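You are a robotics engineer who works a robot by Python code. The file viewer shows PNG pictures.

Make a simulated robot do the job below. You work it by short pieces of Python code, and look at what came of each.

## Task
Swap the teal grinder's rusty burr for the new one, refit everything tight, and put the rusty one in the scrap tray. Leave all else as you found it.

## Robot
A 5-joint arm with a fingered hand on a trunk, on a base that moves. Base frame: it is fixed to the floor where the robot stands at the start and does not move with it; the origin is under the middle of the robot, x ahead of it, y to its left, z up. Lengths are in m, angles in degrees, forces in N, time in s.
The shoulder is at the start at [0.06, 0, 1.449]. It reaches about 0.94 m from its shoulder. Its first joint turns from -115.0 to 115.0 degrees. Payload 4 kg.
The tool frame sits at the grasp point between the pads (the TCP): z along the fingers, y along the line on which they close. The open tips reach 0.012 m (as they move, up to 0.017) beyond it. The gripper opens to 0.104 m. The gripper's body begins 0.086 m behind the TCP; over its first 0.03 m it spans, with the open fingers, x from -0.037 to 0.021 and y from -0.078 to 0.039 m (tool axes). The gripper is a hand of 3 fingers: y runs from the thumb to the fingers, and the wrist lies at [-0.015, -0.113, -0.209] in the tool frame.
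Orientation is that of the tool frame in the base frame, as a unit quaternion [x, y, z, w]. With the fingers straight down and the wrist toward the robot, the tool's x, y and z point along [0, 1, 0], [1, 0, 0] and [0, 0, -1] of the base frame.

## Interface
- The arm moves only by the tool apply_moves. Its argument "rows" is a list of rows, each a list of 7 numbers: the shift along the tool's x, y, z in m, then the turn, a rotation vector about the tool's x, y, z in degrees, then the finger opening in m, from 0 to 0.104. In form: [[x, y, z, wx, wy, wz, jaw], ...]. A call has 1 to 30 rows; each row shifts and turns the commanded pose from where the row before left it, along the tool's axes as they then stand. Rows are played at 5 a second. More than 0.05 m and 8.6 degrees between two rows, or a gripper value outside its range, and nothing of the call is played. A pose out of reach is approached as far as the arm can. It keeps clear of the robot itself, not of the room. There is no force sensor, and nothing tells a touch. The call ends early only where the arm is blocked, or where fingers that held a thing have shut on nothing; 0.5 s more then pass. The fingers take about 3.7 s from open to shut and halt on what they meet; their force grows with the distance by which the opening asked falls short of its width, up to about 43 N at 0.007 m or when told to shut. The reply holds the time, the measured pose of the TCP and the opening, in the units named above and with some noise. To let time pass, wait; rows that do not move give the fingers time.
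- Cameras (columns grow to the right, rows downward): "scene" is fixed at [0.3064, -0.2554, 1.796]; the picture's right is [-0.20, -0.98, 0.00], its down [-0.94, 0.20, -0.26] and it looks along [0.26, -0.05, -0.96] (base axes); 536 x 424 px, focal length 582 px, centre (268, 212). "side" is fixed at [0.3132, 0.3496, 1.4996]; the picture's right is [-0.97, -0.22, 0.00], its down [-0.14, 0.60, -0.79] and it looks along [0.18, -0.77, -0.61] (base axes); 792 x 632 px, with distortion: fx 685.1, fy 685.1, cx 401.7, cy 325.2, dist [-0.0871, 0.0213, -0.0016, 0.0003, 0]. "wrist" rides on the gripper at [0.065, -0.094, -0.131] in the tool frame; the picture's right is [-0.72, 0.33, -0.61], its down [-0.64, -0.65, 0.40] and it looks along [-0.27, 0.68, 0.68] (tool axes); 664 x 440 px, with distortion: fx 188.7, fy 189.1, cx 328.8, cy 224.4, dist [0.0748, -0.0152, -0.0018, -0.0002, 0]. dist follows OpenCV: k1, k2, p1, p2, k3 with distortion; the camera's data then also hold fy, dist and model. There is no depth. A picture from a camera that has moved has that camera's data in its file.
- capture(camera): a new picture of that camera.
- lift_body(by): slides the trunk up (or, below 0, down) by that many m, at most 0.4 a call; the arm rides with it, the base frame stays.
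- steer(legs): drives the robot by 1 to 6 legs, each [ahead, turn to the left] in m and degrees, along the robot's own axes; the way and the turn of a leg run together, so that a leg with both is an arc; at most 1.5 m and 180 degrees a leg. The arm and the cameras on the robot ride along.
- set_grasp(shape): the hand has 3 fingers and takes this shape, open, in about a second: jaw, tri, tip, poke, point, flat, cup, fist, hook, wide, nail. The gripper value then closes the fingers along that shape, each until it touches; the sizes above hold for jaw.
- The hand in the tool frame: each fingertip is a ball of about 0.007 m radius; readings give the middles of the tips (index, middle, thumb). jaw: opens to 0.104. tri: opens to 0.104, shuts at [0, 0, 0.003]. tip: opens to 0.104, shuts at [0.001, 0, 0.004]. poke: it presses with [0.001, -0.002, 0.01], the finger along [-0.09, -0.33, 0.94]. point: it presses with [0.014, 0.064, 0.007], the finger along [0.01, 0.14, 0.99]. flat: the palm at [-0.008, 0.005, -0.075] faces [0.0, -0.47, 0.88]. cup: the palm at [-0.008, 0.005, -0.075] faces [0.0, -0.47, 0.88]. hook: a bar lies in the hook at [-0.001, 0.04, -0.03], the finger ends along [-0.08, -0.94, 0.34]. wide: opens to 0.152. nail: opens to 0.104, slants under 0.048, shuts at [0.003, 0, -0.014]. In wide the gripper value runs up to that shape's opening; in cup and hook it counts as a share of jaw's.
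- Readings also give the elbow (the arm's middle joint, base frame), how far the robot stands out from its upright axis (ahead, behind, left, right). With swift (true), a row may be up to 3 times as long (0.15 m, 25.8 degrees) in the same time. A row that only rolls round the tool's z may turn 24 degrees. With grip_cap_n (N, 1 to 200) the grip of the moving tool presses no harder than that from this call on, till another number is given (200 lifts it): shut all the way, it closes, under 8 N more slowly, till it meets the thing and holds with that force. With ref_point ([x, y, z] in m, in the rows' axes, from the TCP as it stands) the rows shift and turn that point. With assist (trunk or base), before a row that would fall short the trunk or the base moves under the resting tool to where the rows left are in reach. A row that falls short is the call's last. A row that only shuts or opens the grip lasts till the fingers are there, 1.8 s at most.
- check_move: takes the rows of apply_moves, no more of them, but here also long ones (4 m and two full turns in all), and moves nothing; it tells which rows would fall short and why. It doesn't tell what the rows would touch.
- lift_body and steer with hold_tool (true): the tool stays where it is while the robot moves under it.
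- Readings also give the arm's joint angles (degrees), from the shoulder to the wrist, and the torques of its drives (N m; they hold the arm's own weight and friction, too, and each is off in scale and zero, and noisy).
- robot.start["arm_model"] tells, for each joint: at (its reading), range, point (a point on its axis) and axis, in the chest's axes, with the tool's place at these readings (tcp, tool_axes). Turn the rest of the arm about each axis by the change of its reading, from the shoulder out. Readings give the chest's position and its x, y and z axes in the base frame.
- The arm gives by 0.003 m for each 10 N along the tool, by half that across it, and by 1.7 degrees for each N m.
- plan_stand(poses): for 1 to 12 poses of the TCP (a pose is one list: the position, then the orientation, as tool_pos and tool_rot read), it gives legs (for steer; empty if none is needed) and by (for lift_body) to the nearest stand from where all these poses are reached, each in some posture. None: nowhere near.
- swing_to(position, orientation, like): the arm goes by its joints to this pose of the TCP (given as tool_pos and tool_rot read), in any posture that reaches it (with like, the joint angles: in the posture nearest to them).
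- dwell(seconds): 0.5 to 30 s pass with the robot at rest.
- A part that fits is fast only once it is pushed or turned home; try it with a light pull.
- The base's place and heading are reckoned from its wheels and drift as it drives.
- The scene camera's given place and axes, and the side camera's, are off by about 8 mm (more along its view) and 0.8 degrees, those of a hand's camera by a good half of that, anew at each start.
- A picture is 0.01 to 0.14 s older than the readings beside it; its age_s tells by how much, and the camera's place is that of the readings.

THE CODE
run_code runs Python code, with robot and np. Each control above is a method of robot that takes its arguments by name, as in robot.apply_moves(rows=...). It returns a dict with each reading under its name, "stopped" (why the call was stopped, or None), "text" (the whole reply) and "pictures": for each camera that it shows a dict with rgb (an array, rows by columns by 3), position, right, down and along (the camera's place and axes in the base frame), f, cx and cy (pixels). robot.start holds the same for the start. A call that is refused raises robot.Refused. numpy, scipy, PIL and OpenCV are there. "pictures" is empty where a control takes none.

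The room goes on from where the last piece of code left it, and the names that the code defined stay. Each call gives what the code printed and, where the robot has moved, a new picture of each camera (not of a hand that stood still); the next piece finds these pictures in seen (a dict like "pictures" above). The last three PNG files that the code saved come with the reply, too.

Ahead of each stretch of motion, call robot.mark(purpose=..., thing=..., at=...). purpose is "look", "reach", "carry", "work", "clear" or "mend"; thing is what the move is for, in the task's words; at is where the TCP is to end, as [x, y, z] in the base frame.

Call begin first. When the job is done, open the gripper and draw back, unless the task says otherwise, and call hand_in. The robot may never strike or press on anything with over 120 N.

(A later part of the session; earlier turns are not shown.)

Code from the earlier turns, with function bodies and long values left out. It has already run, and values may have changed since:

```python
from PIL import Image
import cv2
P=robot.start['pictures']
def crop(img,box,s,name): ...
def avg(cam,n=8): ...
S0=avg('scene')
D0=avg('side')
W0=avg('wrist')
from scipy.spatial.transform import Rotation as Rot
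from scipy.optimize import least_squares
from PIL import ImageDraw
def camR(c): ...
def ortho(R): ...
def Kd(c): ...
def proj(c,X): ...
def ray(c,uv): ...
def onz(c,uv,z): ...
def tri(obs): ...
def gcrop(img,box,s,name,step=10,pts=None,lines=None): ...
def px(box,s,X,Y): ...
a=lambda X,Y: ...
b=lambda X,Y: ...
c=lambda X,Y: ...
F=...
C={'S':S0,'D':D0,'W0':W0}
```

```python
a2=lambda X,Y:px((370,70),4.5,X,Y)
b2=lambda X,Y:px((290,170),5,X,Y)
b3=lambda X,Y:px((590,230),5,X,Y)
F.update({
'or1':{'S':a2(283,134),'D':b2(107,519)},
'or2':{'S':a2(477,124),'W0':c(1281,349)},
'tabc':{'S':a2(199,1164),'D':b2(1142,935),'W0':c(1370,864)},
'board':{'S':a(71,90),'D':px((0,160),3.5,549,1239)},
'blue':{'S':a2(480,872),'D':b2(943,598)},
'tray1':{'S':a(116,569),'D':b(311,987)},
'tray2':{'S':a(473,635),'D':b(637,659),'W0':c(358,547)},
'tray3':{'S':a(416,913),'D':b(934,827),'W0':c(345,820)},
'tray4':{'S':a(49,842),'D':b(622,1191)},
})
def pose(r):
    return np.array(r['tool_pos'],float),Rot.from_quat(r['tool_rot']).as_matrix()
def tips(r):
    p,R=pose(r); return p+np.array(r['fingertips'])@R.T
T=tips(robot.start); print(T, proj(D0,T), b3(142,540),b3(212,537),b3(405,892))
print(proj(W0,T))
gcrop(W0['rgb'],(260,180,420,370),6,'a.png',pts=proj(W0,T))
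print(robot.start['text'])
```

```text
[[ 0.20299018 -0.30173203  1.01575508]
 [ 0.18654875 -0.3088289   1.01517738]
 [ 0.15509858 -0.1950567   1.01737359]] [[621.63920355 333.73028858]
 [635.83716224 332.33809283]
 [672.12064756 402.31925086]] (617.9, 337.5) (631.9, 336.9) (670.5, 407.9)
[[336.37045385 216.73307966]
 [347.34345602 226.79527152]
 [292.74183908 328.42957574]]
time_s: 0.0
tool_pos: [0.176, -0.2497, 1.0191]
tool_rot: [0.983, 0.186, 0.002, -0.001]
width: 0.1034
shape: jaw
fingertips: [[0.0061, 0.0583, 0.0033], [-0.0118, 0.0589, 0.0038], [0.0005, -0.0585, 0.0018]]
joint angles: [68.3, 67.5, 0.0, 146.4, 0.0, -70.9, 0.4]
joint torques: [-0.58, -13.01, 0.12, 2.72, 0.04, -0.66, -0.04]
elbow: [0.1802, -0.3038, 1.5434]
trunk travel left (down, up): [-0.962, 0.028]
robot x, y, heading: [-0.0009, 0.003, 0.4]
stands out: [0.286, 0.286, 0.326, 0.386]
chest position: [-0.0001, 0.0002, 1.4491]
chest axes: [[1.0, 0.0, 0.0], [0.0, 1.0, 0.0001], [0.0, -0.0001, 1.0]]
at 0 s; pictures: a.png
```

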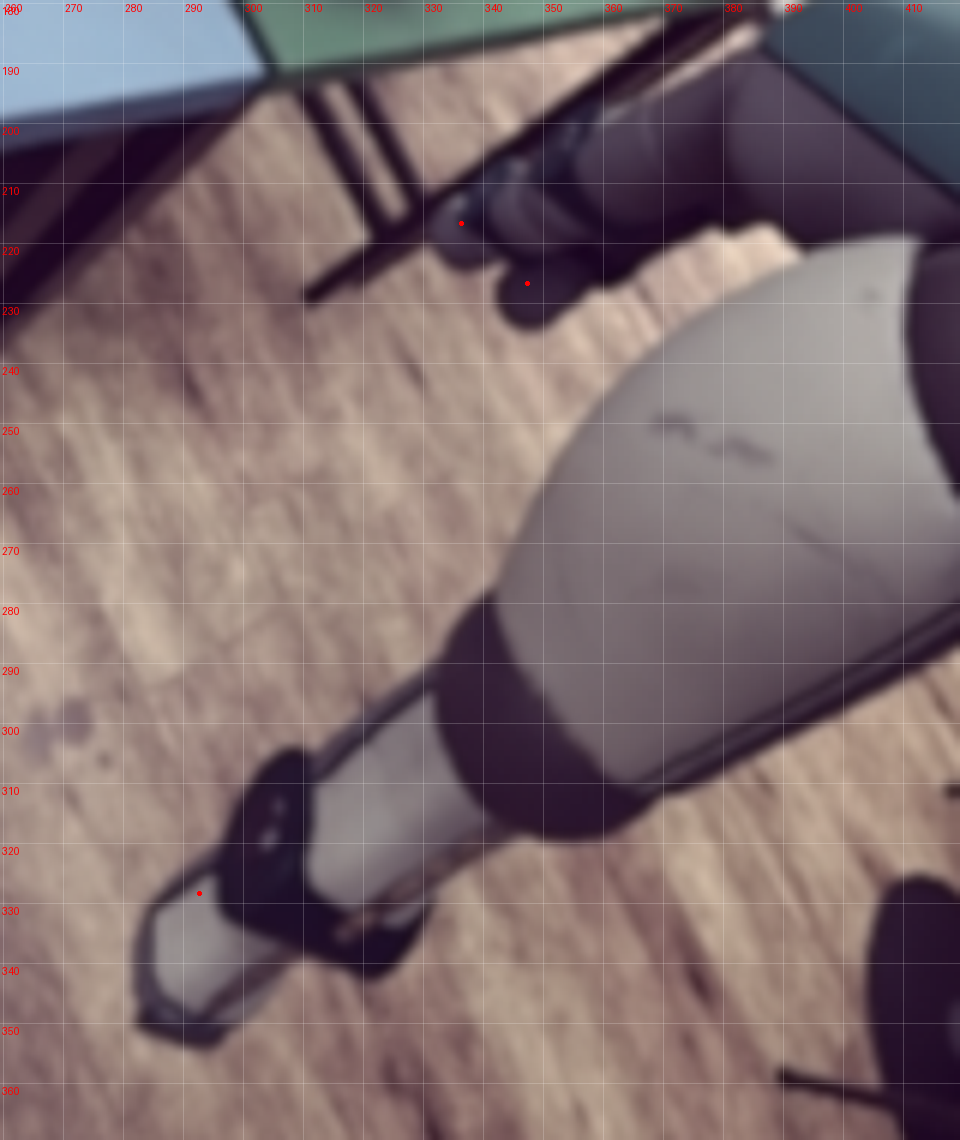

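```python
def adj(c,x):
    # x: shift (camera axes, m) and turn (camera axes, rad)
    R=ortho(camR(c)); d=dict(c)
    d['position']=np.array(c['position'])+R.T@x[:3]
    R2=Rot.from_rotvec(x[3:]).as_matrix()@R
    d['right'],d['down'],d['along']=R2
    return d
KN=[('D',T[0],b3(142,540),1.0),('D',T[1],b3(212,537),1.0),('D',T[2],b3(405,892),3.0),
    ('W0',T[0],px((260,180),6,466,235),1.0),('W0',T[1],px((260,180),6,533,293),1.0)]
LEVEL={'card_N':0.002,'card_E':0.002,'card_S':0.002,'card_W':0.002,'tabc':0.0}
SAME=[['tray1','tray2','tray3','tray4'],['or1','or2']]
SIG={'tray1':1.5,'tray2':1.5,'tray3':1.5,'tray4':1.5,'blue':1.2,'bolt':1.0,'board':1.2,'or2':1.2}
def kind(n): return 0 if n[0]=='S' else 1 if n[0]=='D' else 2
def BA(verbose=True):
    global CX,PT,ZT,S,D
    names=list(F)
    X0=[tri([(C[n],uv) for n,uv in F[k].items()])[0] for k in names]
    x0=np.r_[np.zeros(18),0.79,np.ravel(X0)]
    def res(x,show=False):
        cams={n:adj(C[n],x[6*kind(n):6*kind(n)+6]) for n in C}
        Pn=dict(zip(names,x[19:].reshape(-1,3)))
        r=[]
        for i,s in enumerate([1,1,.6]):
            r+=list(x[6*i:6*i+3]/(np.array([.004,.004,.007])*s))+list(x[6*i+3:6*i+6]/(np.radians(.5)*s))
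        for k in names:
            es={}
            for n,uv in F[k].items():
                e=proj(cams[n],Pn[k])[0]-uv; es[n]=e.round(1).tolist()
                r+=list(e/SIG.get(k,.5))
            if show: print(k,Pn[k].round(4),es)
        for n,X,uv,s in KN:
            e=proj(cams[n],X)[0]-uv; r+=list(e/s)
            if show: print('kn',n,e.round(1))
        for k,h in LEVEL.items(): r.append((Pn[k][2]-h-x[18])/.0005)
        for g in SAME:
            for k in g[1:]: r.append((Pn[k][2]-Pn[g[0]][2])/.001)
        return np.array(r)
    o=least_squares(res,x0,loss='soft_l1',f_scale=2,x_scale=.001)
    if verbose: res(o.x,True)
    CX=o.x[:18].reshape(3,6); ZT=o.x[18]; PT=dict(zip(names,o.x[19:].reshape(-1,3)))
    cov=np.linalg.inv(o.jac.T@o.jac); sd=np.sqrt(np.diag(cov))
    print('cams',(CX[:,:3]*1000).round(1),np.degrees(CX[:,3:]).round(2),'table',ZT.round(4),'sd burr',sd[19+3*names.index('burr_top'):][:3].round(4))
    S=adj(S0,CX[0]);D=adj(D0,CX[1])
BA()
gcrop(S0['rgb'],(290,90,400,210),10,'a.png')
gcrop(D0['rgb'],(295,175,395,305),10,'b.png')
```

```text
card_N [ 0.6637 -0.231   0.8018] {'S': [-0.1, 0.1], 'D': [-0.2, -0.1], 'W0': [0.0, 0.2]}
card_E [ 0.6123 -0.2922  0.8017] {'S': [-0.2, -0.4], 'D': [0.2, 0.2], 'W0': [0.1, -0.0]}
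card_S [ 0.5516 -0.2413  0.8016] {'S': [0.2, -0.0], 'D': [0.1, -0.1], 'W0': [-0.2, 0.0]}
card_W [ 0.6026 -0.1802  0.8017] {'S': [0.3, 0.4], 'D': [-0.2, 0.1], 'W0': [-0.0, -0.1]}
burr_top [ 0.6013 -0.2439  0.8289] {'S': [-0.0, 0.0], 'D': [0.0, 0.1], 'W0': [0.1, -0.1]}
bolt [ 0.5692 -0.336   0.8027] {'S': [-0.7, -0.2], 'D': [-0.2, -0.5], 'W0': [0.2, 0.7]}
or1 [ 0.7067 -0.6464  0.8127] {'S': [0.0, -0.1], 'D': [0.1, 0.1]}
or2 [ 0.6951 -0.7249  0.8126] {'S': [-0.2, 0.0], 'W0': [0.6, -0.3]}
tabc [ 0.3137 -0.5081  0.7996] {'S': [-0.0, 0.2], 'D': [-0.0, -0.2], 'W0': [-0.2, -0.1]}
board [ 0.7258 -0.0943  0.8036] {'S': [-0.0, -0.1], 'D': [0.1, 0.0]}
blue [ 0.396  -0.6281  0.8371] {'S': [-0.1, -0.3], 'D': [0.3, 0.1]}
tray1 [ 0.5422 -0.0885  0.8234] {'S': [0.3, 0.1], 'D': [-0.1, 0.2]}
tray2 [ 0.4947 -0.2028  0.8233] {'S': [0.2, 0.7], 'D': [-0.1, -0.1], 'W0': [-0.0, -0.4]}
tray3 [ 0.4091 -0.1674  0.8234] {'S': [-0.4, -0.4], 'D': [0.3, 0.0], 'W0': [0.1, -0.0]}
tray4 [ 0.4562 -0.053   0.8235] {'S': [0.1, -0.5], 'D': [0.3, 0.3]}
kn D [0.1 0.6]
kn D [ 0.2 -0.2]
kn D [-2.3 -1.5]
kn W0 [ 0.1 -0.4]
kn W0 [-0.1  0.1]
cams [[-0.4  2.   1.5]
 [-0.3 -0.7 -3. ]
 [-1.  -1.8  1.8]] [[ 0.52 -0.03  0.36]
 [-0.32 -0.24  0.01]
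 [ 0.02 -0.03  0.03]] table 0.7997 sd burr [0.0037 0.004  0.005 ]
at 0 s; pictures: a.png, b.png
```

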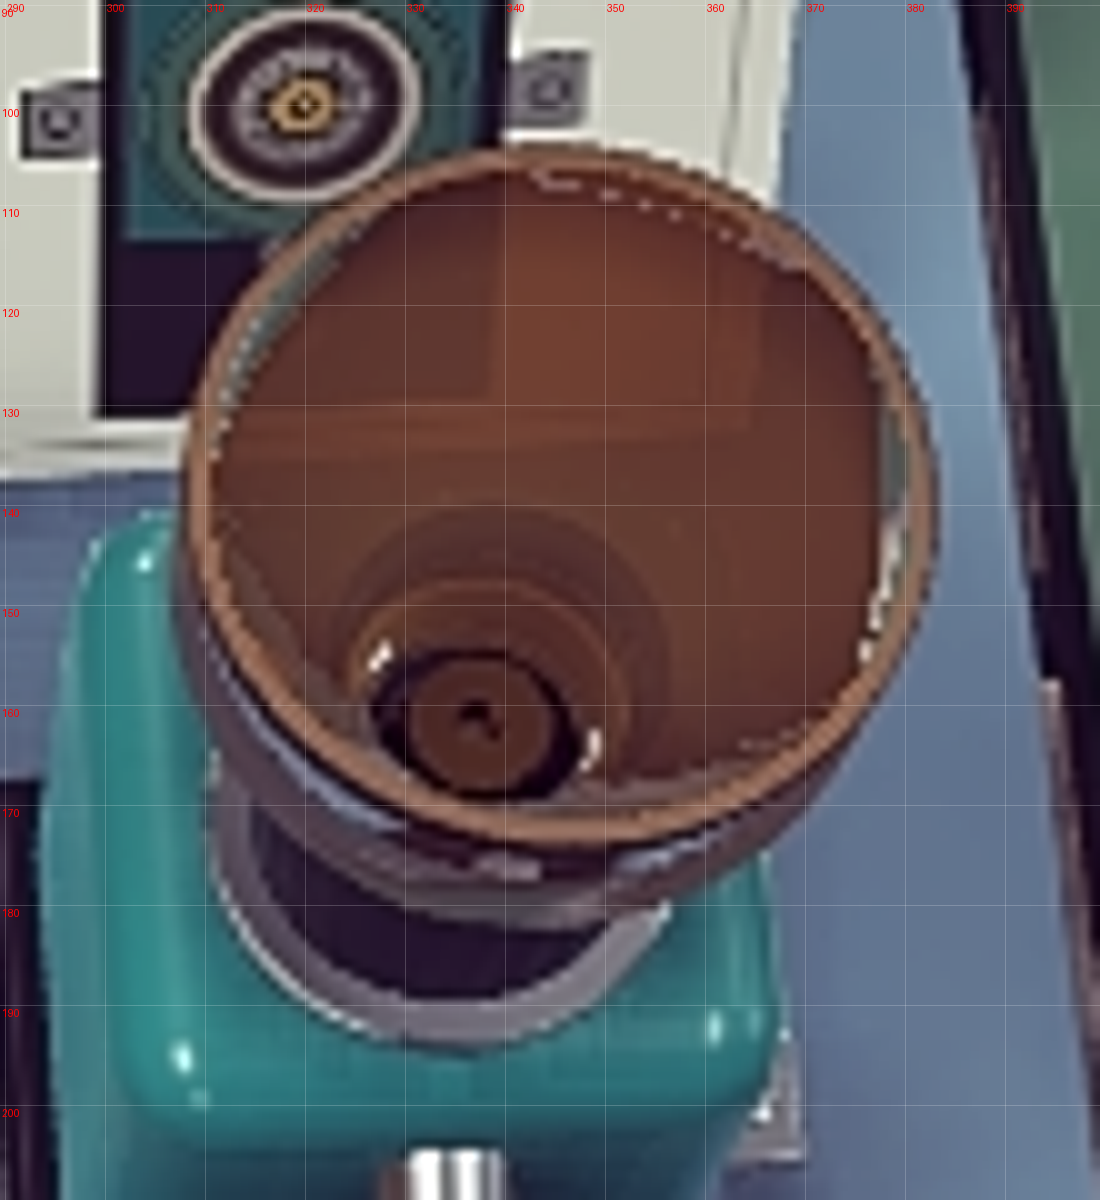

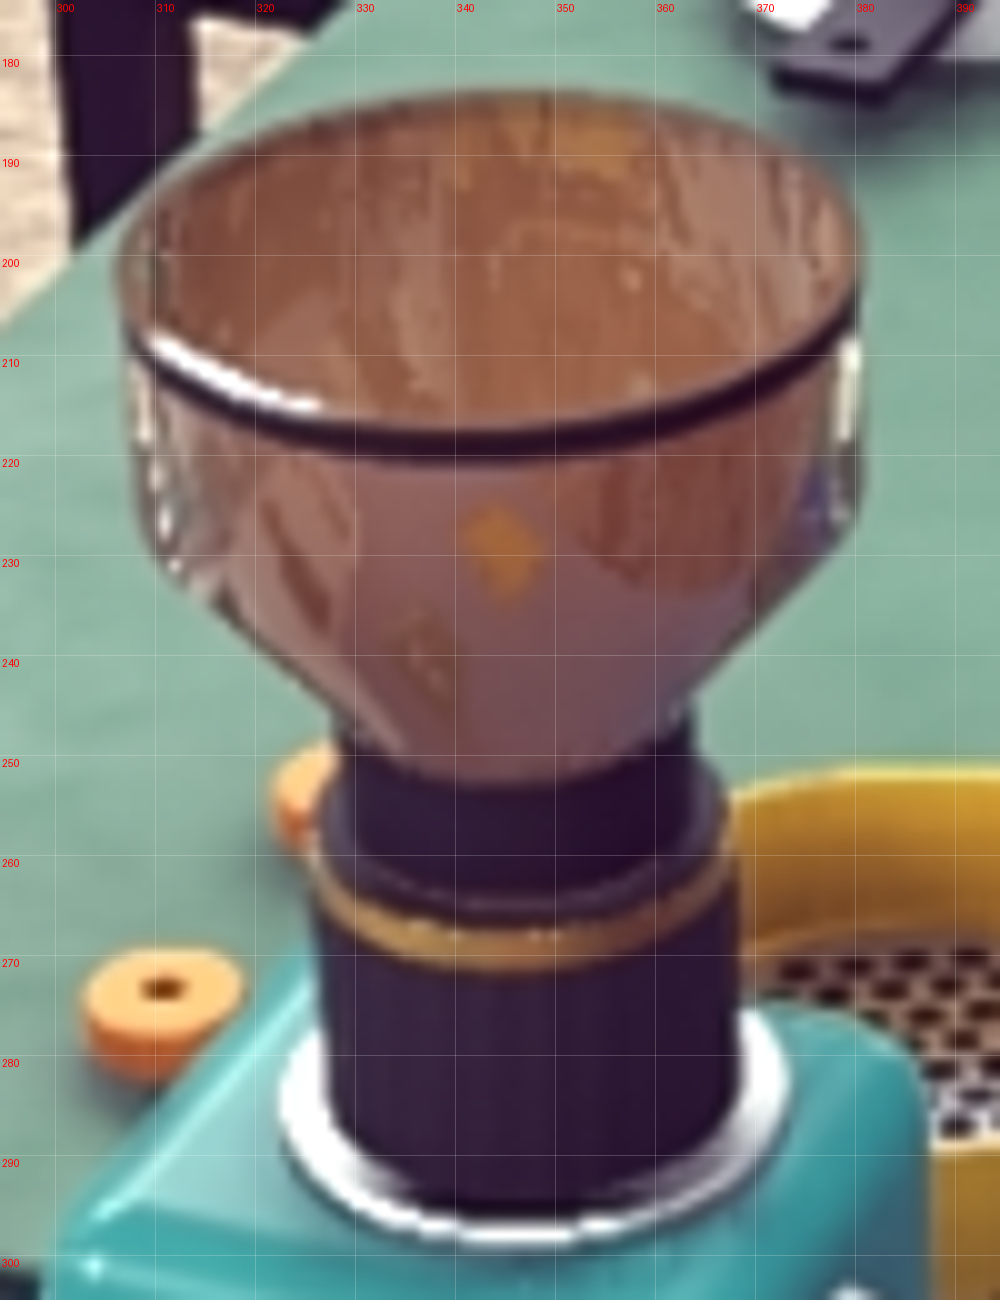

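```python
def circ(cx,cy,z,r,n=90):
    t=np.linspace(0,2*np.pi,n); return np.c_[cx+r*np.cos(t),cy+r*np.sin(t),np.full(n,z)]
def fitcirc(obs,x0,fix=None):
    def res(x):
        r=[]
        for cam,pts in obs:
            for uv in pts:
                P_=onz(cam,uv,x[2]); r.append(np.hypot(*(P_[:2]-x[:2]))-x[3])
        if fix:
            for i,v in fix.items(): r.append((x[i]-v)*100)
        return r
    o=least_squares(res,x0); return o.x,np.abs(o.fun).max()
a=lambda X,Y:px((290,90),10,X,Y); b=lambda X,Y:px((295,175),10,X,Y)
rim,e=fitcirc([(S,[a(560,143),a(938,490),a(590,843),a(186,490),a(300,245),a(825,250),a(820,748),a(300,730)]),(D,[b(520,89),b(114,268),b(866,248),b(470,432),b(250,137),b(760,137),b(250,398),b(740,378)])],[.57,-.4,1.09,.05]);print('rim',rim,e)
fl,e=fitcirc([(S,[a(460,1050),a(209,850),a(280,982),a(640,960)]),(D,[b(279,1095),b(790,1075),b(520,1243),b(350,1197),b(710,1183)])],[.57,-.4,.97,.035]);print('flange',fl,e)
AX=(rim[:2]+fl[:2])/2
def rz(pts,cam=None,z0=1.0):
    x,e=fitcirc([(cam or D,pts)],[*AX,z0,.03],{0:AX[0],1:AX[1]}); return x[2:].round(4),round(e,4)
print('collar bottom',rz([b(328,1090),b(741,1075),b(530,1200),b(400,1172),b(680,1155)]))
print('collar top',rz([b(313,825),b(732,810),b(520,922),b(390,895),b(660,888)]))
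print('neck top',rz([b(333,715),b(693,700),b(520,786)]))
print('cyl bottom',rz([b(138,520),b(863,500)]), rz([a(540,928)],S))
print('nut top',[ (z,onz(S,a(481,722),z).round(4)) for z in (0.99,1.0,1.01,1.02)])
print('AX',AX)
print('board top R',tri([(D,px((0,160),3.5,718,30))]) if 0 else '')
for nm,uv in {'board R':(363,134),'tab NL':(33,350),'tab FL':(46,43),'tab FR':(379,27)}.items(): print(nm,onz(S,uv,ZT).round(3))
for nm,uv in {'b1':(294.5,263.5),'b2':(363,259.5),'b3':(288,168)}.items(): print(nm,onz(S,uv,ZT+.01).round(3))
```

```text
rim [ 0.55980329 -0.40968263  1.09672448  0.04784532] 0.0008135898159535859
flange [ 0.55922512 -0.40865291  0.96789413  0.03582971] 0.0016787484663463095
collar bottom (array([0.9691, 0.0287]), np.float64(0.0007))
collar top (array([1.0136, 0.0284]), np.float64(0.0011))
neck top (array([0.9682, 0.0981]), np.float64(0.0177))
cyl bottom (array([1.0647, 0.0481]), np.float64(0.0)) (array([1.0001, 0.0294]), np.float64(0.0))
nut top [(0.99, array([ 0.5655, -0.4131,  0.99  ])), (1.0, array([ 0.5623, -0.4111,  1.    ])), (1.01, array([ 0.559 , -0.4091,  1.01  ])), (1.02, array([ 0.5558, -0.4072,  1.02  ]))]
AX [ 0.5595142  -0.40916777]
board top R 
board R [ 0.67  -0.508  0.8  ]
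tab NL [0.405 0.121 0.8  ]
tab FL [0.971 0.04  0.8  ]
tab FR [ 0.879 -0.592  0.8  ]
b1 [ 0.459 -0.334  0.81 ]
b2 [ 0.443 -0.451  0.81 ]
b3 [ 0.63  -0.359  0.81 ]
at 0 s; pictures: none, as the robot has not moved
```

```python
AM=robot.start['arm_model']
def FK(q,chest_z=1.4491):
    p=np.array(AM['tcp']);R=ortho(np.array(AM['tool_axes']).T)
    for i in [6,5,3,1,0]:
        ax=np.array(AM['axis'][i]);ax/=np.linalg.norm(ax);pt=np.array(AM['point'][i])
        Q=Rot.from_rotvec(ax*np.radians(q[i]-AM['at'][i])).as_matrix()
        p=pt+Q@(p-pt);R=Q@R
    return p+[0,0,chest_z],R
R0=ortho(np.array(AM['tool_axes']).T)
aT=R0.T@np.array(AM['axis'][6]); wT=R0.T@(np.array(AM['point'][5])-AM['tcp']); print('roll axis',aT,'wrist',wT, 'pitch axis',R0.T@np.array(AM['axis'][5]))
W=adj(W0,CX[2]);p,R=pose(robot.start)
for nm,u1,u2 in [('tip',(670.5,407.9),(292,342)),('ip',(670.5,388.5),(313,323)),('mcp',(671,357),(357,293)),('idip',(621,330),(343,213)),('ipip',(628,319),(358,206))]:
    X,e=tri([(D,u1),(W,u2)]);print(nm,(R.T@(X-p)).round(4),e)
print([m for m in dir(robot) if not m.startswith('_')])
```

```text
roll axis [2.56714201e-05 6.01819525e-01 7.98656646e-01] wrist [-0.01518476 -0.11348349 -0.20927628] pitch axis [ 0.99996322 -0.00570098  0.00428516]
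tip [ 0.0009 -0.064  -0.0015] [array([ 0.4, -0.1]), array([-0.5, -0.5])]
ip [ 0.001  -0.0537 -0.0188] [array([ 0.1, -0. ]), array([-0.1, -0.1])]
mcp [-0.0018 -0.0365 -0.0468] [array([ 1.3, -0.9]), array([-2.6, -0.7])]
idip [ 0.0122  0.046  -0.0181] [array([0. , 0.3]), array([ 0.3, -0.2])]
ipip [ 0.0147  0.0337 -0.0437] [array([ 0.1, -0.3]), array([-0.4,  0.1])]
['Refused', 'start']
at 0 s; pictures: none, as the robot has not moved
```

```python
Rdown=np.array([[0,1,0],[1,0,0],[0,0,-1.]]).T
aT=np.array([0,np.sin(np.radians(37)),np.cos(np.radians(37))]); a0=Rdown@aT
SH=np.array([0.06,0.0])
def Rz(d): return Rot.from_euler('z',d,degrees=True).as_matrix()
def Rloc(e,phi): return Rot.from_euler('y',e-53,degrees=True).as_matrix()@Rot.from_rotvec(a0*np.radians(phi)).as_matrix()@Rdown
def ori(p,e=53,phi=0,ref=(0,0,0)):
    # orientation with the tool point ref at p
    L=Rloc(e,phi); off=-(L@(wT-np.array(ref)))[1]
    d=np.array(p[:2])-SH
    th=np.degrees(np.arctan2(d[1],d[0])-np.arcsin(off/np.linalg.norm(d)))
    return Rz(th)@L
def state(n=12):
    rs=[robot.capture(camera='scene') for i in range(n)]
    o={k:np.mean([r[k] for r in rs],0) for k in ['tool_pos','width','fingertips','joint angles','joint torques','chest position']}
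    o['tool_rot']=Rot.from_quat([r['tool_rot'] for r in rs]).mean().as_quat()
    o['sd']={k:np.std([r[k] for r in rs],0).round(4) for k in ['tool_pos','tool_rot','width','joint angles','joint torques']}
    o['time_s']=rs[-1]['time_s']
    return o
r=robot.capture(camera='scene'); print(r.keys())
st=state(); print(st)
print(ori(st['tool_pos']).round(3), pose(st)[1].round(3))
for ph in (90,-90): print(ph,ori([*AX,1.08],0,ph).T.round(2))
```

```text
dict_keys(['stopped', 'text', 'taken', 'pictures'])
Traceback (most recent call last):
  File "code9", line 21, in <module>
    st=state(); print(st)
  File "code9", line 15, in state
    o={k:np.mean([r[k] for r in rs],0) for k in ['tool_pos','width','fingertips','joint angles','joint torques','chest position']}
                  ~^^^
KeyError: 'tool_pos'
at 0 s; pictures: none, as the robot has not moved
```

```python
r=robot.capture(camera='wrist'); print(r['text'],r['taken'])
ws=[robot.capture(camera='wrist')['pictures']['wrist'] for i in range(6)]
for w in ws: print(w['position'],w['right'],w['along'])
p,R=pose(robot.start); w=P['wrist']
print('mount',R.T@(w['position']-p), ortho(camR(w))@R)
print(ori(p).round(3), R.round(3))
for ph in (90,-90): print(ph,ori([*AX,1.08],0,ph).T.round(2))
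print(robot.check_move(rows=[[0,0,0,0,0,0,.104]]))
```

```text
taken 
[ 0.2    -0.1393  1.1501] [-0.5538 -0.5667  0.61  ] [ 0.0027 -0.7339 -0.6793]
[ 0.2    -0.1393  1.1501] [-0.5538 -0.5667  0.61  ] [ 0.0027 -0.7339 -0.6793]
[ 0.2    -0.1393  1.1501] [-0.5538 -0.5667  0.61  ] [ 0.0027 -0.7339 -0.6793]
[ 0.2    -0.1393  1.1501] [-0.5538 -0.5667  0.61  ] [ 0.0027 -0.7339 -0.6793]
[ 0.2    -0.1393  1.1501] [-0.5538 -0.5667  0.61  ] [ 0.0027 -0.7339 -0.6793]
[ 0.2    -0.1393  1.1501] [-0.5538 -0.5667  0.61  ] [ 0.0027 -0.7339 -0.6793]
mount [ 0.06323829 -0.0941592  -0.13061441] [[-0.71993183  0.3244568  -0.61353561]
 [-0.63998737 -0.6523839   0.40596973]
 [-0.26854111  0.68492557  0.67732018]]
[[ 0.929  0.371  0.   ]
 [ 0.371 -0.929  0.   ]
 [ 0.     0.    -1.   ]] [[ 0.931  0.365  0.004]
 [ 0.365 -0.931  0.003]
 [ 0.004 -0.001 -1.   ]]
90 [[ 0.   0.   1. ]
 [-0.1 -1.   0. ]
 [ 1.  -0.1 -0. ]]
-90 [[ 0.    0.   -1.  ]
 [ 0.96  0.29  0.  ]
 [ 0.29 -0.96 -0.  ]]
{'stopped': None, 'text': 'every row is in reach\nfingertips at the last pose, as now bent (base frame): [[0.203, -0.301, 1.016], [0.187, -0.308, 1.015], [0.154, -0.195, 1.017]]', 'every row is in reach': '', 'fingertips at the last pose, as now bent (base frame)': [[0.203, -0.301, 1.016], [0.187, -0.308, 1.015], [0.154, -0.195, 1.017]], 'pictures': {}}
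at 0 s; pictures: scene, wrist, side
```

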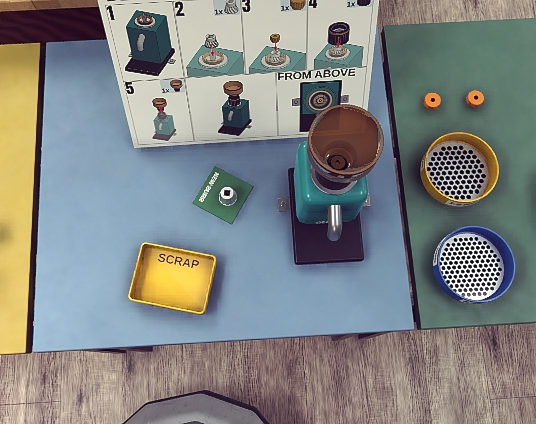

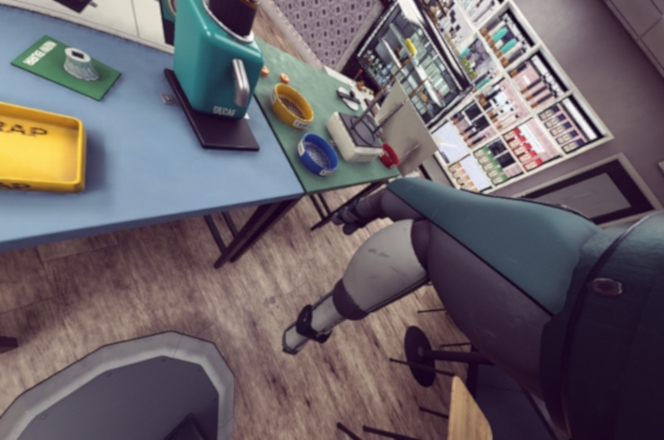

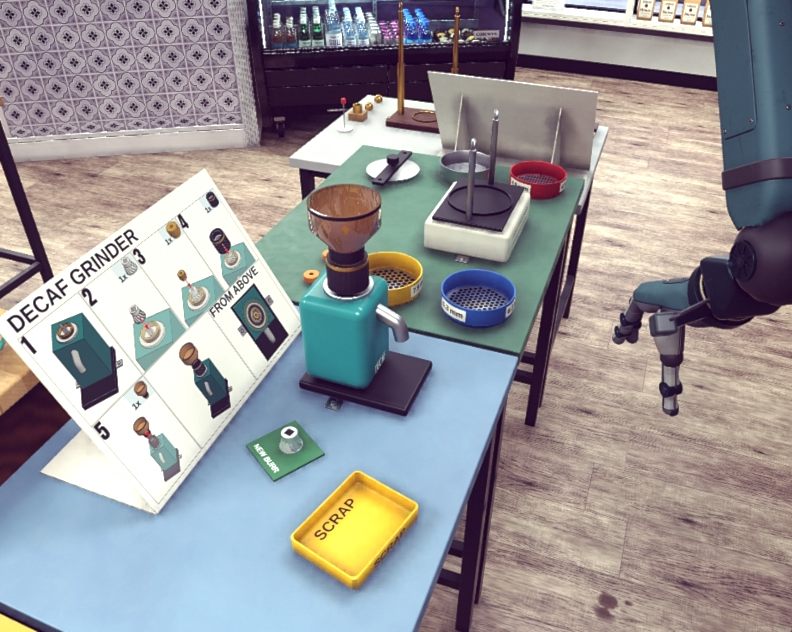

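```python
MT=[]   # samples of the wrist camera's mount
def addmount(r,w):
    p,R=pose(r); Rc=ortho(camR(w))
    MT.append((Rc@(p-w['position']),Rc@R))
addmount(robot.start,P['wrist'])
MPRI=(ortho(camR(P['wrist']))@ori(robot.start['tool_pos']))
def toolpose(w=None):
    if w is None: w=robot.capture(camera='wrist')['pictures']['wrist']
    Rc=ortho(camR(w))
    t=np.mean([m[0] for m in MT],0); M=Rot.from_matrix([m[1] for m in MT]+[MPRI]*3).mean().as_matrix()
    return w['position']+Rc.T@t, Rc.T@M
CMD=list(toolpose()); CUR=np.r_[CMD[0],53,0,.104]; LAST=robot.start
def plan(wps,start=None,blend=.03,ref=(0,0,0),wmax=7.5,acc=.012):
    # wps: (x,y,z,e,phi,jaw,step per row); gives a list of states, one for each row
    pts=[np.array(CUR if start is None else start,float)]+[np.array(w[:6],float) for w in wps]
    vs=[w[6] for w in wps]
    def L(a,b,v): return max(np.linalg.norm((b-a)[:3]),np.hypot(*(b-a)[3:5])/wmax*v,1e-6)
    Ls=[L(pts[i],pts[i+1],vs[i]) for i in range(len(vs))]
    dense=[pts[0]];vv=[vs[0]];prev=pts[0]
    for i in range(len(vs)):
        a_,b_=pts[i],pts[i+1]
        if i<len(vs)-1:
            bl=min(blend if len(wps[i])<8 else wps[i][7],Ls[i]*.45,Ls[i+1]*.45)
            e1=b_+(a_-b_)*bl/Ls[i]; e2=b_+(pts[i+2]-b_)*bl/Ls[i+1]
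        else: e1=b_
        for t in np.linspace(0,1,201)[1:]: dense.append(prev+(e1-prev)*t);vv.append(vs[i])
        if i<len(vs)-1:
            for t in np.linspace(0,1,61)[1:]:
                dense.append((1-t)**2*e1+2*t*(1-t)*b_+t*t*e2);vv.append(vs[i]+(vs[i+1]-vs[i])*t)
            prev=e2
    dense=np.array(dense);vv=np.array(vv,float)
    ds=np.array([L(dense[i],dense[i+1],vv[i+1]) for i in range(len(dense)-1)])
    v=vv.copy();v[0]=min(v[0],acc/3);v[-1]=min(v[-1],acc/3)
    for i in range(1,len(v)): v[i]=min(v[i],np.sqrt(v[i-1]**2+2*acc*ds[i-1]))
    for i in range(len(v)-2,-1,-1): v[i]=min(v[i],np.sqrt(v[i+1]**2+2*acc*ds[i]))
    t=np.r_[0,np.cumsum(ds/((v[1:]+v[:-1])/2))]
    n=max(1,int(np.ceil(t[-1]-1e-6)));ts=np.linspace(0,t[-1],n+1)[1:]
    return np.array([np.interp(ts,t,dense[:,k]) for k in range(6)]).T
def toposes(states,ref=(0,0,0)):
    o=[]
    for s in states:
        R=ori(s[:3],s[3],s[4],ref); o.append((s[:3]-R@np.array(ref),R,s[5]))
    return o
def torows(poses,cmd=None):
    p,R=cmd or CMD;rows=[]
    for p2,R2,j in poses:
        rows.append([*(R.T@(p2-p)),*Rot.from_matrix(R.T@R2).as_rotvec(degrees=True),float(j)]);p,R=p2,R2
    return [[float(x) for x in r] for r in rows]
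def after(r,show=True):
    global LAST,MEAS
    LAST=r
    w=robot.capture(camera='wrist')['pictures']['wrist']; addmount(r,w); MEAS=toolpose(w)
    if show:
        print('t',r['time_s'],'stopped',r['stopped'],'pos',MEAS[0].round(4),'err mm',((MEAS[0]-CMD[0])*1000).round(1),'deg',Rot.from_matrix(MEAS[1]@CMD[1].T).as_rotvec(degrees=True).round(2),'w',r['width'])
        print('   tips',r['fingertips'],'tq',r['joint torques'],'q',r['joint angles'],'chest',r['chest position'][2])
def play(states,ref=(0,0,0),show=True,**kw):
    global CMD,CUR
    poses=toposes(states,ref)
    for i in range(0,len(poses),30):
        rows=torows(poses[i:i+30])
        r=robot.apply_moves(rows=rows,**kw)
        k=min(i+30,len(poses))-1
        CMD=list(poses[k][:2]);CUR=np.r_[CMD[0],states[k][3:6]]
        if r['stopped']: print(r['text']); break
    after(r,show); return r
def check(states,ref=(0,0,0),cmd=None):
    poses=toposes(states,ref); k=int(np.ceil(len(poses)/30))
    rows=torows(poses[::-1][::k][::-1],cmd)
    for r_ in rows: r_[6]=min(r_[6],.104)
    print(len(poses),'rows;',robot.check_move(rows=rows)['text'])
ZH=1.083
Rg=ori([*AX,ZH],0,90,(0,0,-.015)); pg=np.r_[AX,ZH]+Rg[:,2]*.015
pre=pg-Rg[:,2]*.045; pre2=pg-Rg[:,2]*.13
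st=plan([(*pre2,4,84,.152,.04),(*pre,0,90,.152,.025)],start=np.r_[CUR[:5],.152],blend=.05)
check(st); print(np.abs(np.array(torows(toposes(st)))).max(0))
check(np.array([[*pg,0,90,.1],[*pg+[0,0,.05],0,90,.1],[.6,0,1.0,0,90,.1],[.6,0,.87,0,90,.1]]))
```

```text
19 rows; every row is in reach
fingertips at the last pose, as now bent (base frame): [[0.524, -0.466, 1.09], [0.525, -0.467, 1.073], [0.538, -0.35, 1.084]]
[0.0174467  0.01658231 0.02714097 3.21208032 6.56540152 2.69654287
 0.152     ]
4 rows; would fall short: row 1, 2, 3, 4 (row 1: joint 3 at its end (1 is at the shoulder); short by 0.424 m and 91.0 degrees; the last pose is in reach with the trunk moved by -0.05 m; with assist the robot looks for a place from which the rows are in reach)
fingertips at the last pose, as now bent (base frame): [[0.636, -0.049, 0.878], [0.637, -0.049, 0.861], [0.571, 0.049, 0.872]]
at 0 s; pictures: scene, wrist, side
```

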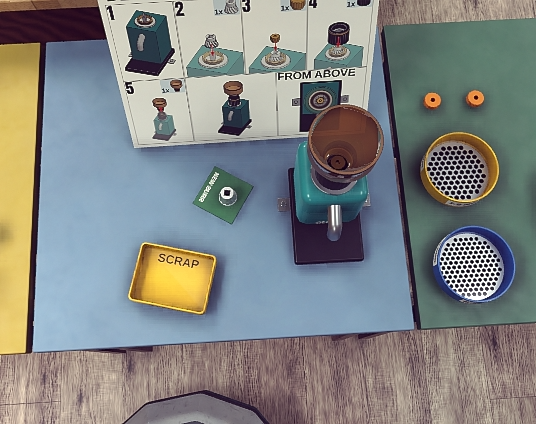

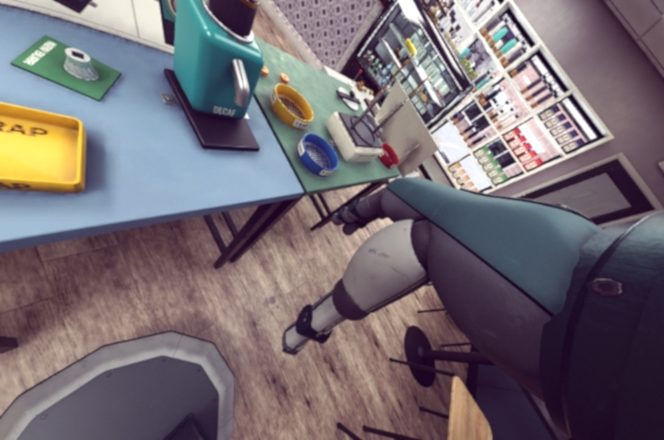

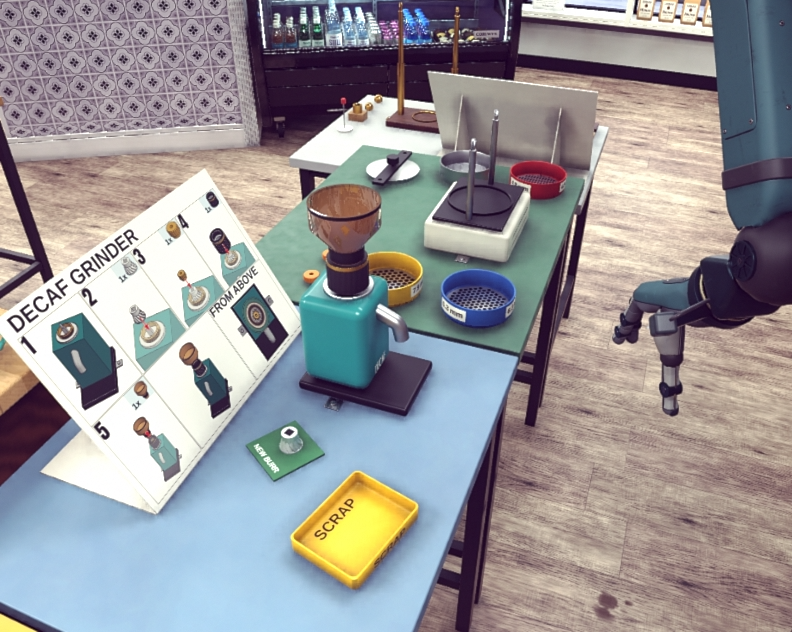

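```python
st2=plan([(*pre2,4,84,.1,.04),(*pg,0,90,.1,.04),(*pg+[0,0,.05],0,90,.1,.04),(.6,0,1.0,0,90,.1,.04),(.6,0,.87,0,90,.1,.04)],blend=.05)
check(st2)
robot.mark(purpose='reach',thing="the grinder's hopper",at=[float(x) for x in pg])
r=robot.set_grasp(shape='wide'); after(r); CUR[5]=.152
play(st)
S1=avg('scene',4);D1=avg('side',4);W1=avg('wrist',4); R1=LAST; M1=MEAS
def tipsM(r=None,m=None):
    r=r or LAST; p,R=m or MEAS; return p+np.array(r['fingertips'])@R.T
T1=tipsM()
gcrop(S1['rgb'],(220,80,450,300),5,'a.png',pts=proj(S,T1))
gcrop(D1['rgb'],(280,130,520,310),5,'b.png',pts=proj(D,T1))
gcrop(W1['rgb'],(130,100,450,420),3.5,'c.png',pts=proj(adj(W1,CX[2]),T1),lines=[proj(adj(W1,CX[2]),circ(*rim))])
```

```text
34 rows; would fall short: row 16, 17 (row 16: the arm would meet the robot's body; short by 0.014 m and 0.0 degrees; the last pose is in reach with the trunk moved by -0.05 m; with assist the robot looks for a place from which the rows are in reach)
fingertips at the last pose, as now bent (base frame): [[0.636, -0.049, 0.878], [0.637, -0.049, 0.861], [0.571, 0.049, 0.872]]
t 0.9 stopped None pos [ 0.1761 -0.2497  1.0191] err mm [ 0.1 -0.   0. ] deg [ 0.02 -0.03 -0.05] w 0.1502
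   tips [[0.0069, 0.0828, -0.0144], [-0.0109, 0.0815, -0.0119], [-0.0008, -0.0837, -0.0136]] tq [-0.58, -12.77, 0.1, 2.66, 0.05, -0.76, -0.05] q [68.3, 67.5, 0.0, 146.4, 0.0, -70.9, 0.4] chest 1.4491
t 5.3 stopped None pos [ 0.5288 -0.4094  1.0873] err mm [-0.8 -2.6  4.3] deg [ 0.03  0.01 -0.06] w 0.1516
   tips [[0.0052, 0.0817, -0.0144], [-0.0107, 0.0834, -0.0129], [-0.0001, -0.085, -0.015]] tq [-0.75, -18.22, 0.08, -2.11, 0.05, -0.97, -0.16] q [44.3, 87.7, 0.0, 91.1, 0.0, -88.8, 90.2] chest 1.4491
at 5 s; pictures: scene, wrist, side, a.png, b.png, c.png
```

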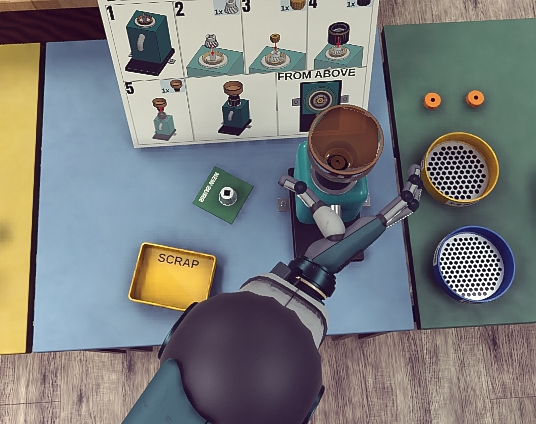

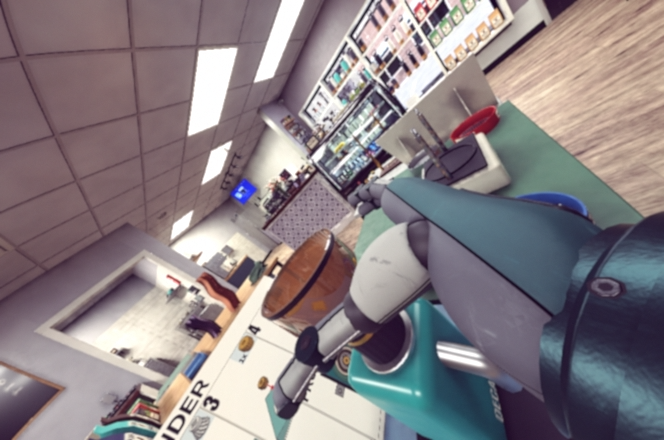

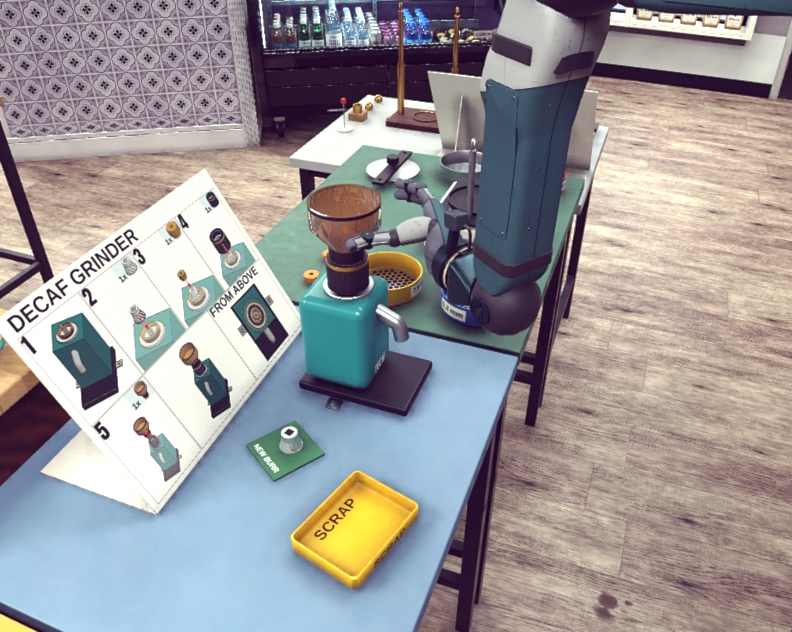

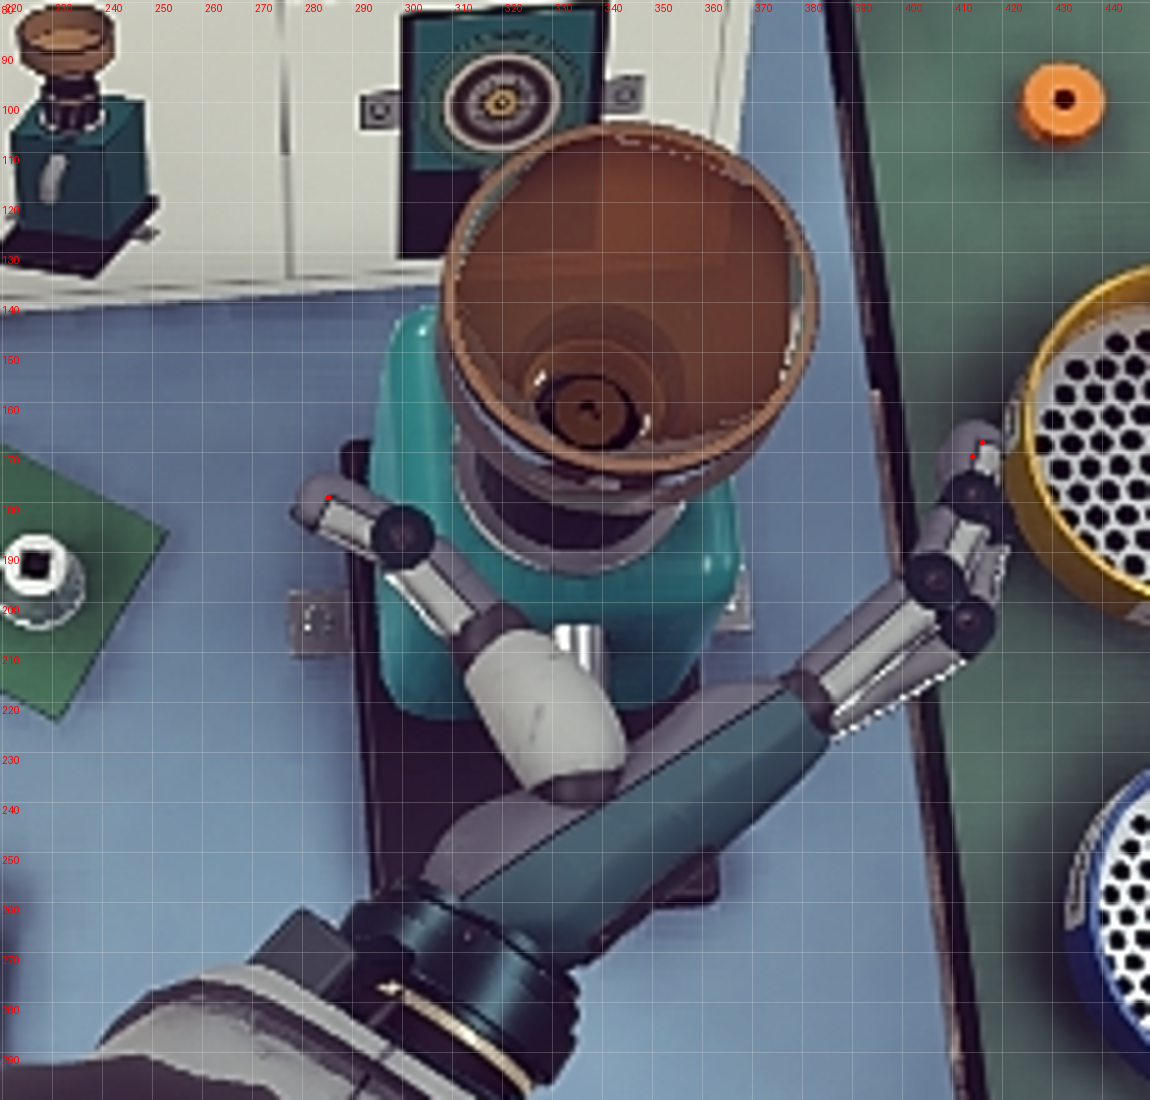

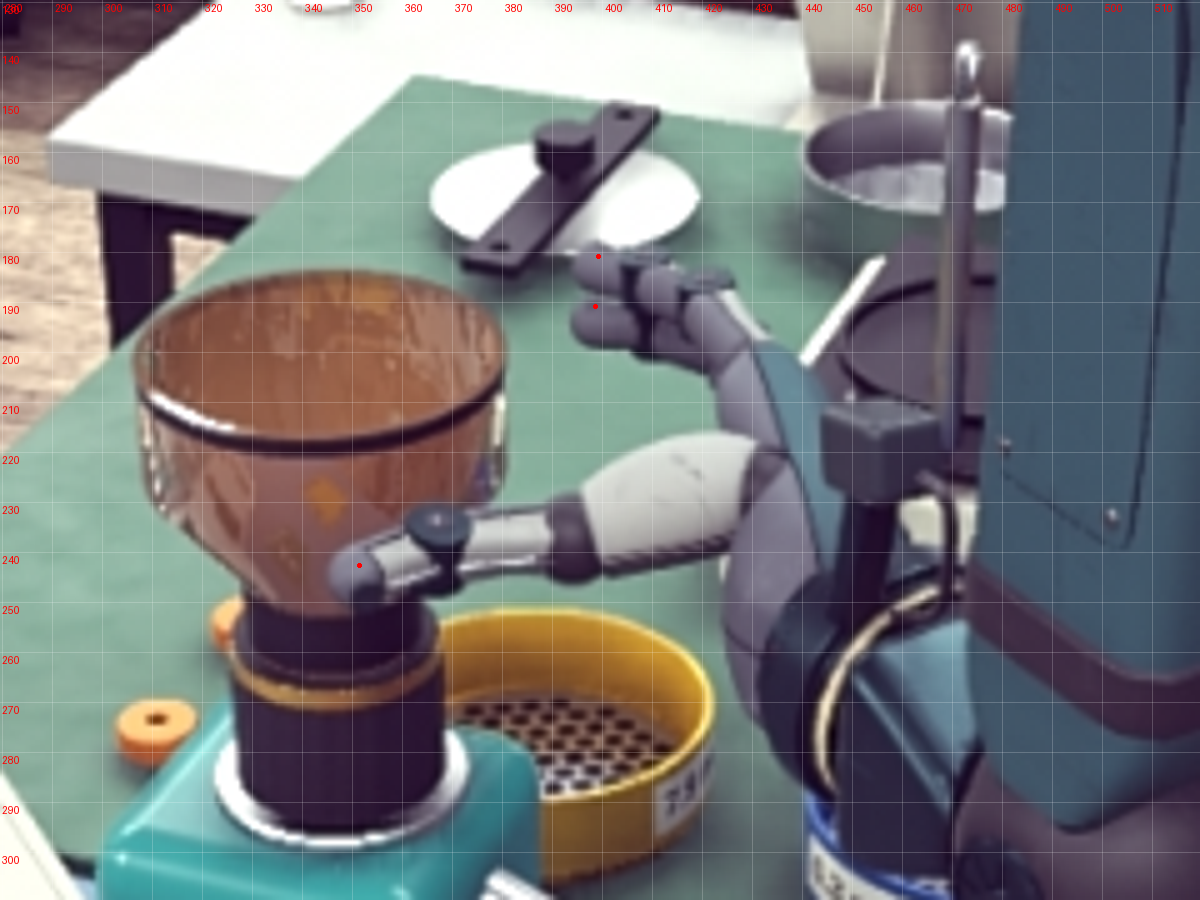

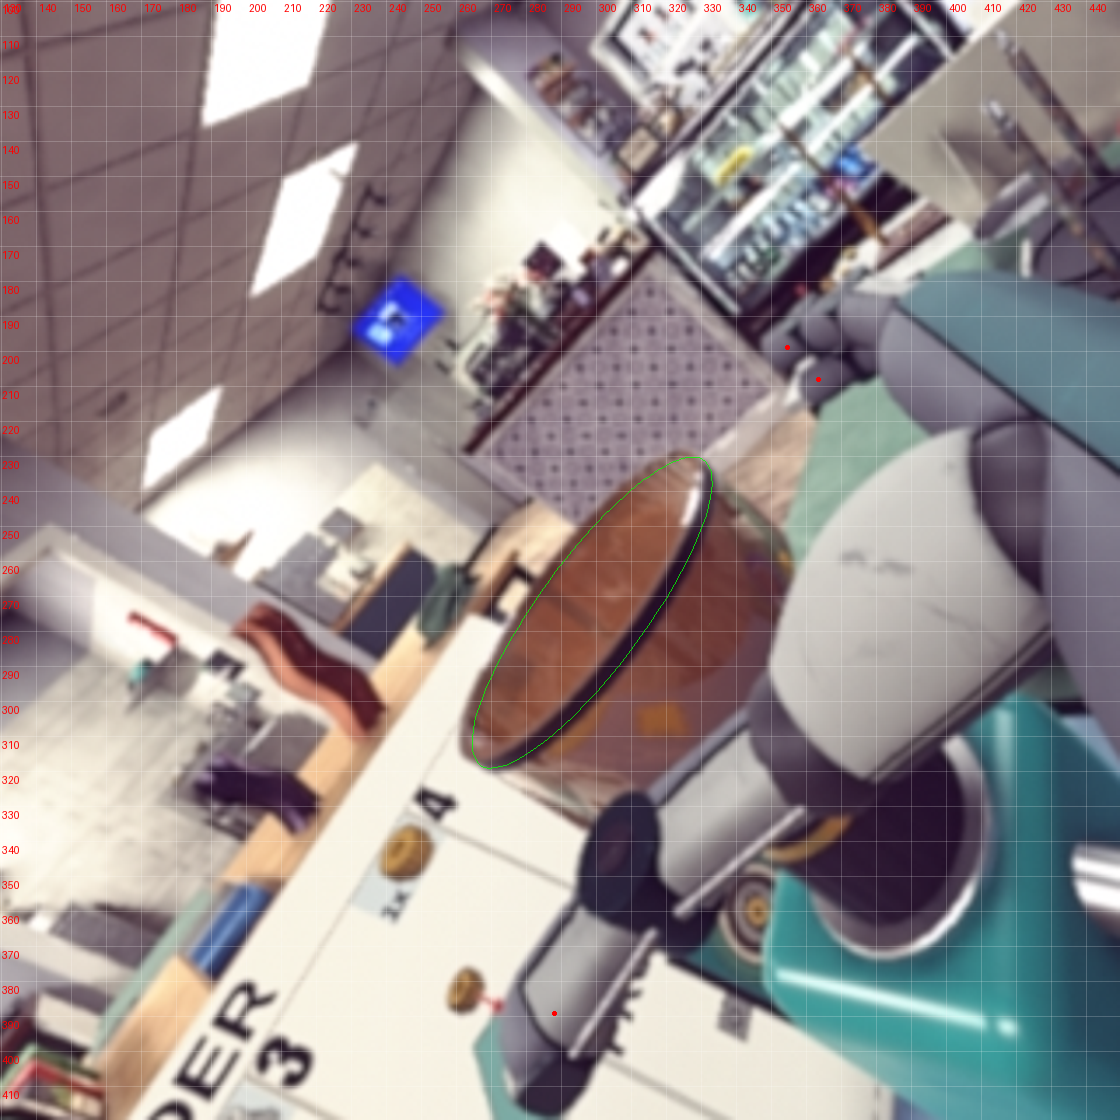

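```python
print(R1['text'])
print(CMD[0],Rot.from_matrix(CMD[1]).as_quat())
for m in MT: print((-m[1].T@m[0]).round(4), Rot.from_matrix(m[1]@MPRI.T).as_rotvec(degrees=True).round(2))
pf,Rf=FK(R1['joint angles']); print('FK',pf,Rot.from_matrix(Rf@CMD[1].T).as_rotvec(degrees=True))
print(robot.check_move(rows=[[0,0,0,0,0,0,.152]])['text']); print(T1)
for d in ([0,0,1.0],[0,1.0,0],[1.0,0,0]):
    r=robot.check_move(rows=[[*d,0,0,0,.152]]); print(r['fingertips at the last pose, as now bent (base frame)'], (T1+MEAS[1]@np.array(d)).round(4))
```

```text
time_s: 5.3
tool_pos: [0.5282, -0.4098, 1.0863]
tool_rot: [0.705, -0.046, 0.706, 0.043]
width: 0.1516
shape: wide
fingertips: [[0.0052, 0.0817, -0.0144], [-0.0107, 0.0834, -0.0129], [-0.0001, -0.085, -0.015]]
joint angles: [44.3, 87.7, 0.0, 91.1, 0.0, -88.8, 90.2]
joint torques: [-0.75, -18.22, 0.08, -2.11, 0.05, -0.97, -0.16]
elbow: [0.3062, -0.2335, 1.4229]
joints allow a turn about the tool's z of: [10.0, -10.0]
trunk travel left (down, up): [-0.962, 0.028]
robot x, y, heading: [-0.0009, 0.003, 0.4]
stands out: [0.537, 0.286, 0.326, 0.501]
chest position: [-0.0001, 0.0002, 1.4491]
chest axes: [[1.0, 0.0, 0.0], [0.0, 1.0, 0.0], [0.0, 0.0, 1.0]]
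[ 0.52961317 -0.40673303  1.083     ] [ 0.70572906 -0.04411912  0.70572906  0.04411912]
[ 0.0632 -0.0942 -0.1306] [-0.17 -0.07  0.37]
[ 0.0633 -0.0941 -0.1306] [-0.17 -0.07  0.36]
[ 0.0645 -0.0949 -0.1299] [-0.2   0.02  0.39]
FK [ 0.52896533 -0.40834229  1.08699847] [ 0.13947666 -0.13864998 -0.14069931]
every row is in reach
fingertips at the last pose, as now bent (base frame): [[0.504, -0.488, 1.09], [0.505, -0.489, 1.073], [0.525, -0.323, 1.084]]
[[ 0.50425614 -0.4886011   1.09246768]
 [ 0.50552847 -0.49046869  1.07656663]
 [ 0.52459116 -0.32314263  1.0872406 ]]
[[1.496, -0.617, 1.093], [1.497, -0.618, 1.076], [1.516, -0.452, 1.087]] [[ 1.4963 -0.6142  1.0923]
 [ 1.4976 -0.616   1.0764]
 [ 1.5167 -0.4487  1.087 ]]
[[0.375, -1.479, 1.089], [0.376, -1.48, 1.072], [0.395, -1.315, 1.084]] [[ 0.3787 -1.4807  1.092 ]
 [ 0.38   -1.4826  1.0761]
 [ 0.399  -1.3152  1.0868]]
[[0.501, -0.488, 2.09], [0.502, -0.489, 2.073], [0.522, -0.323, 2.084]] [[ 0.5044 -0.4891  2.0925]
 [ 0.5057 -0.4909  2.0766]
 [ 0.5247 -0.3236  2.0872]]
at 5 s; pictures: scene, wrist, side
```

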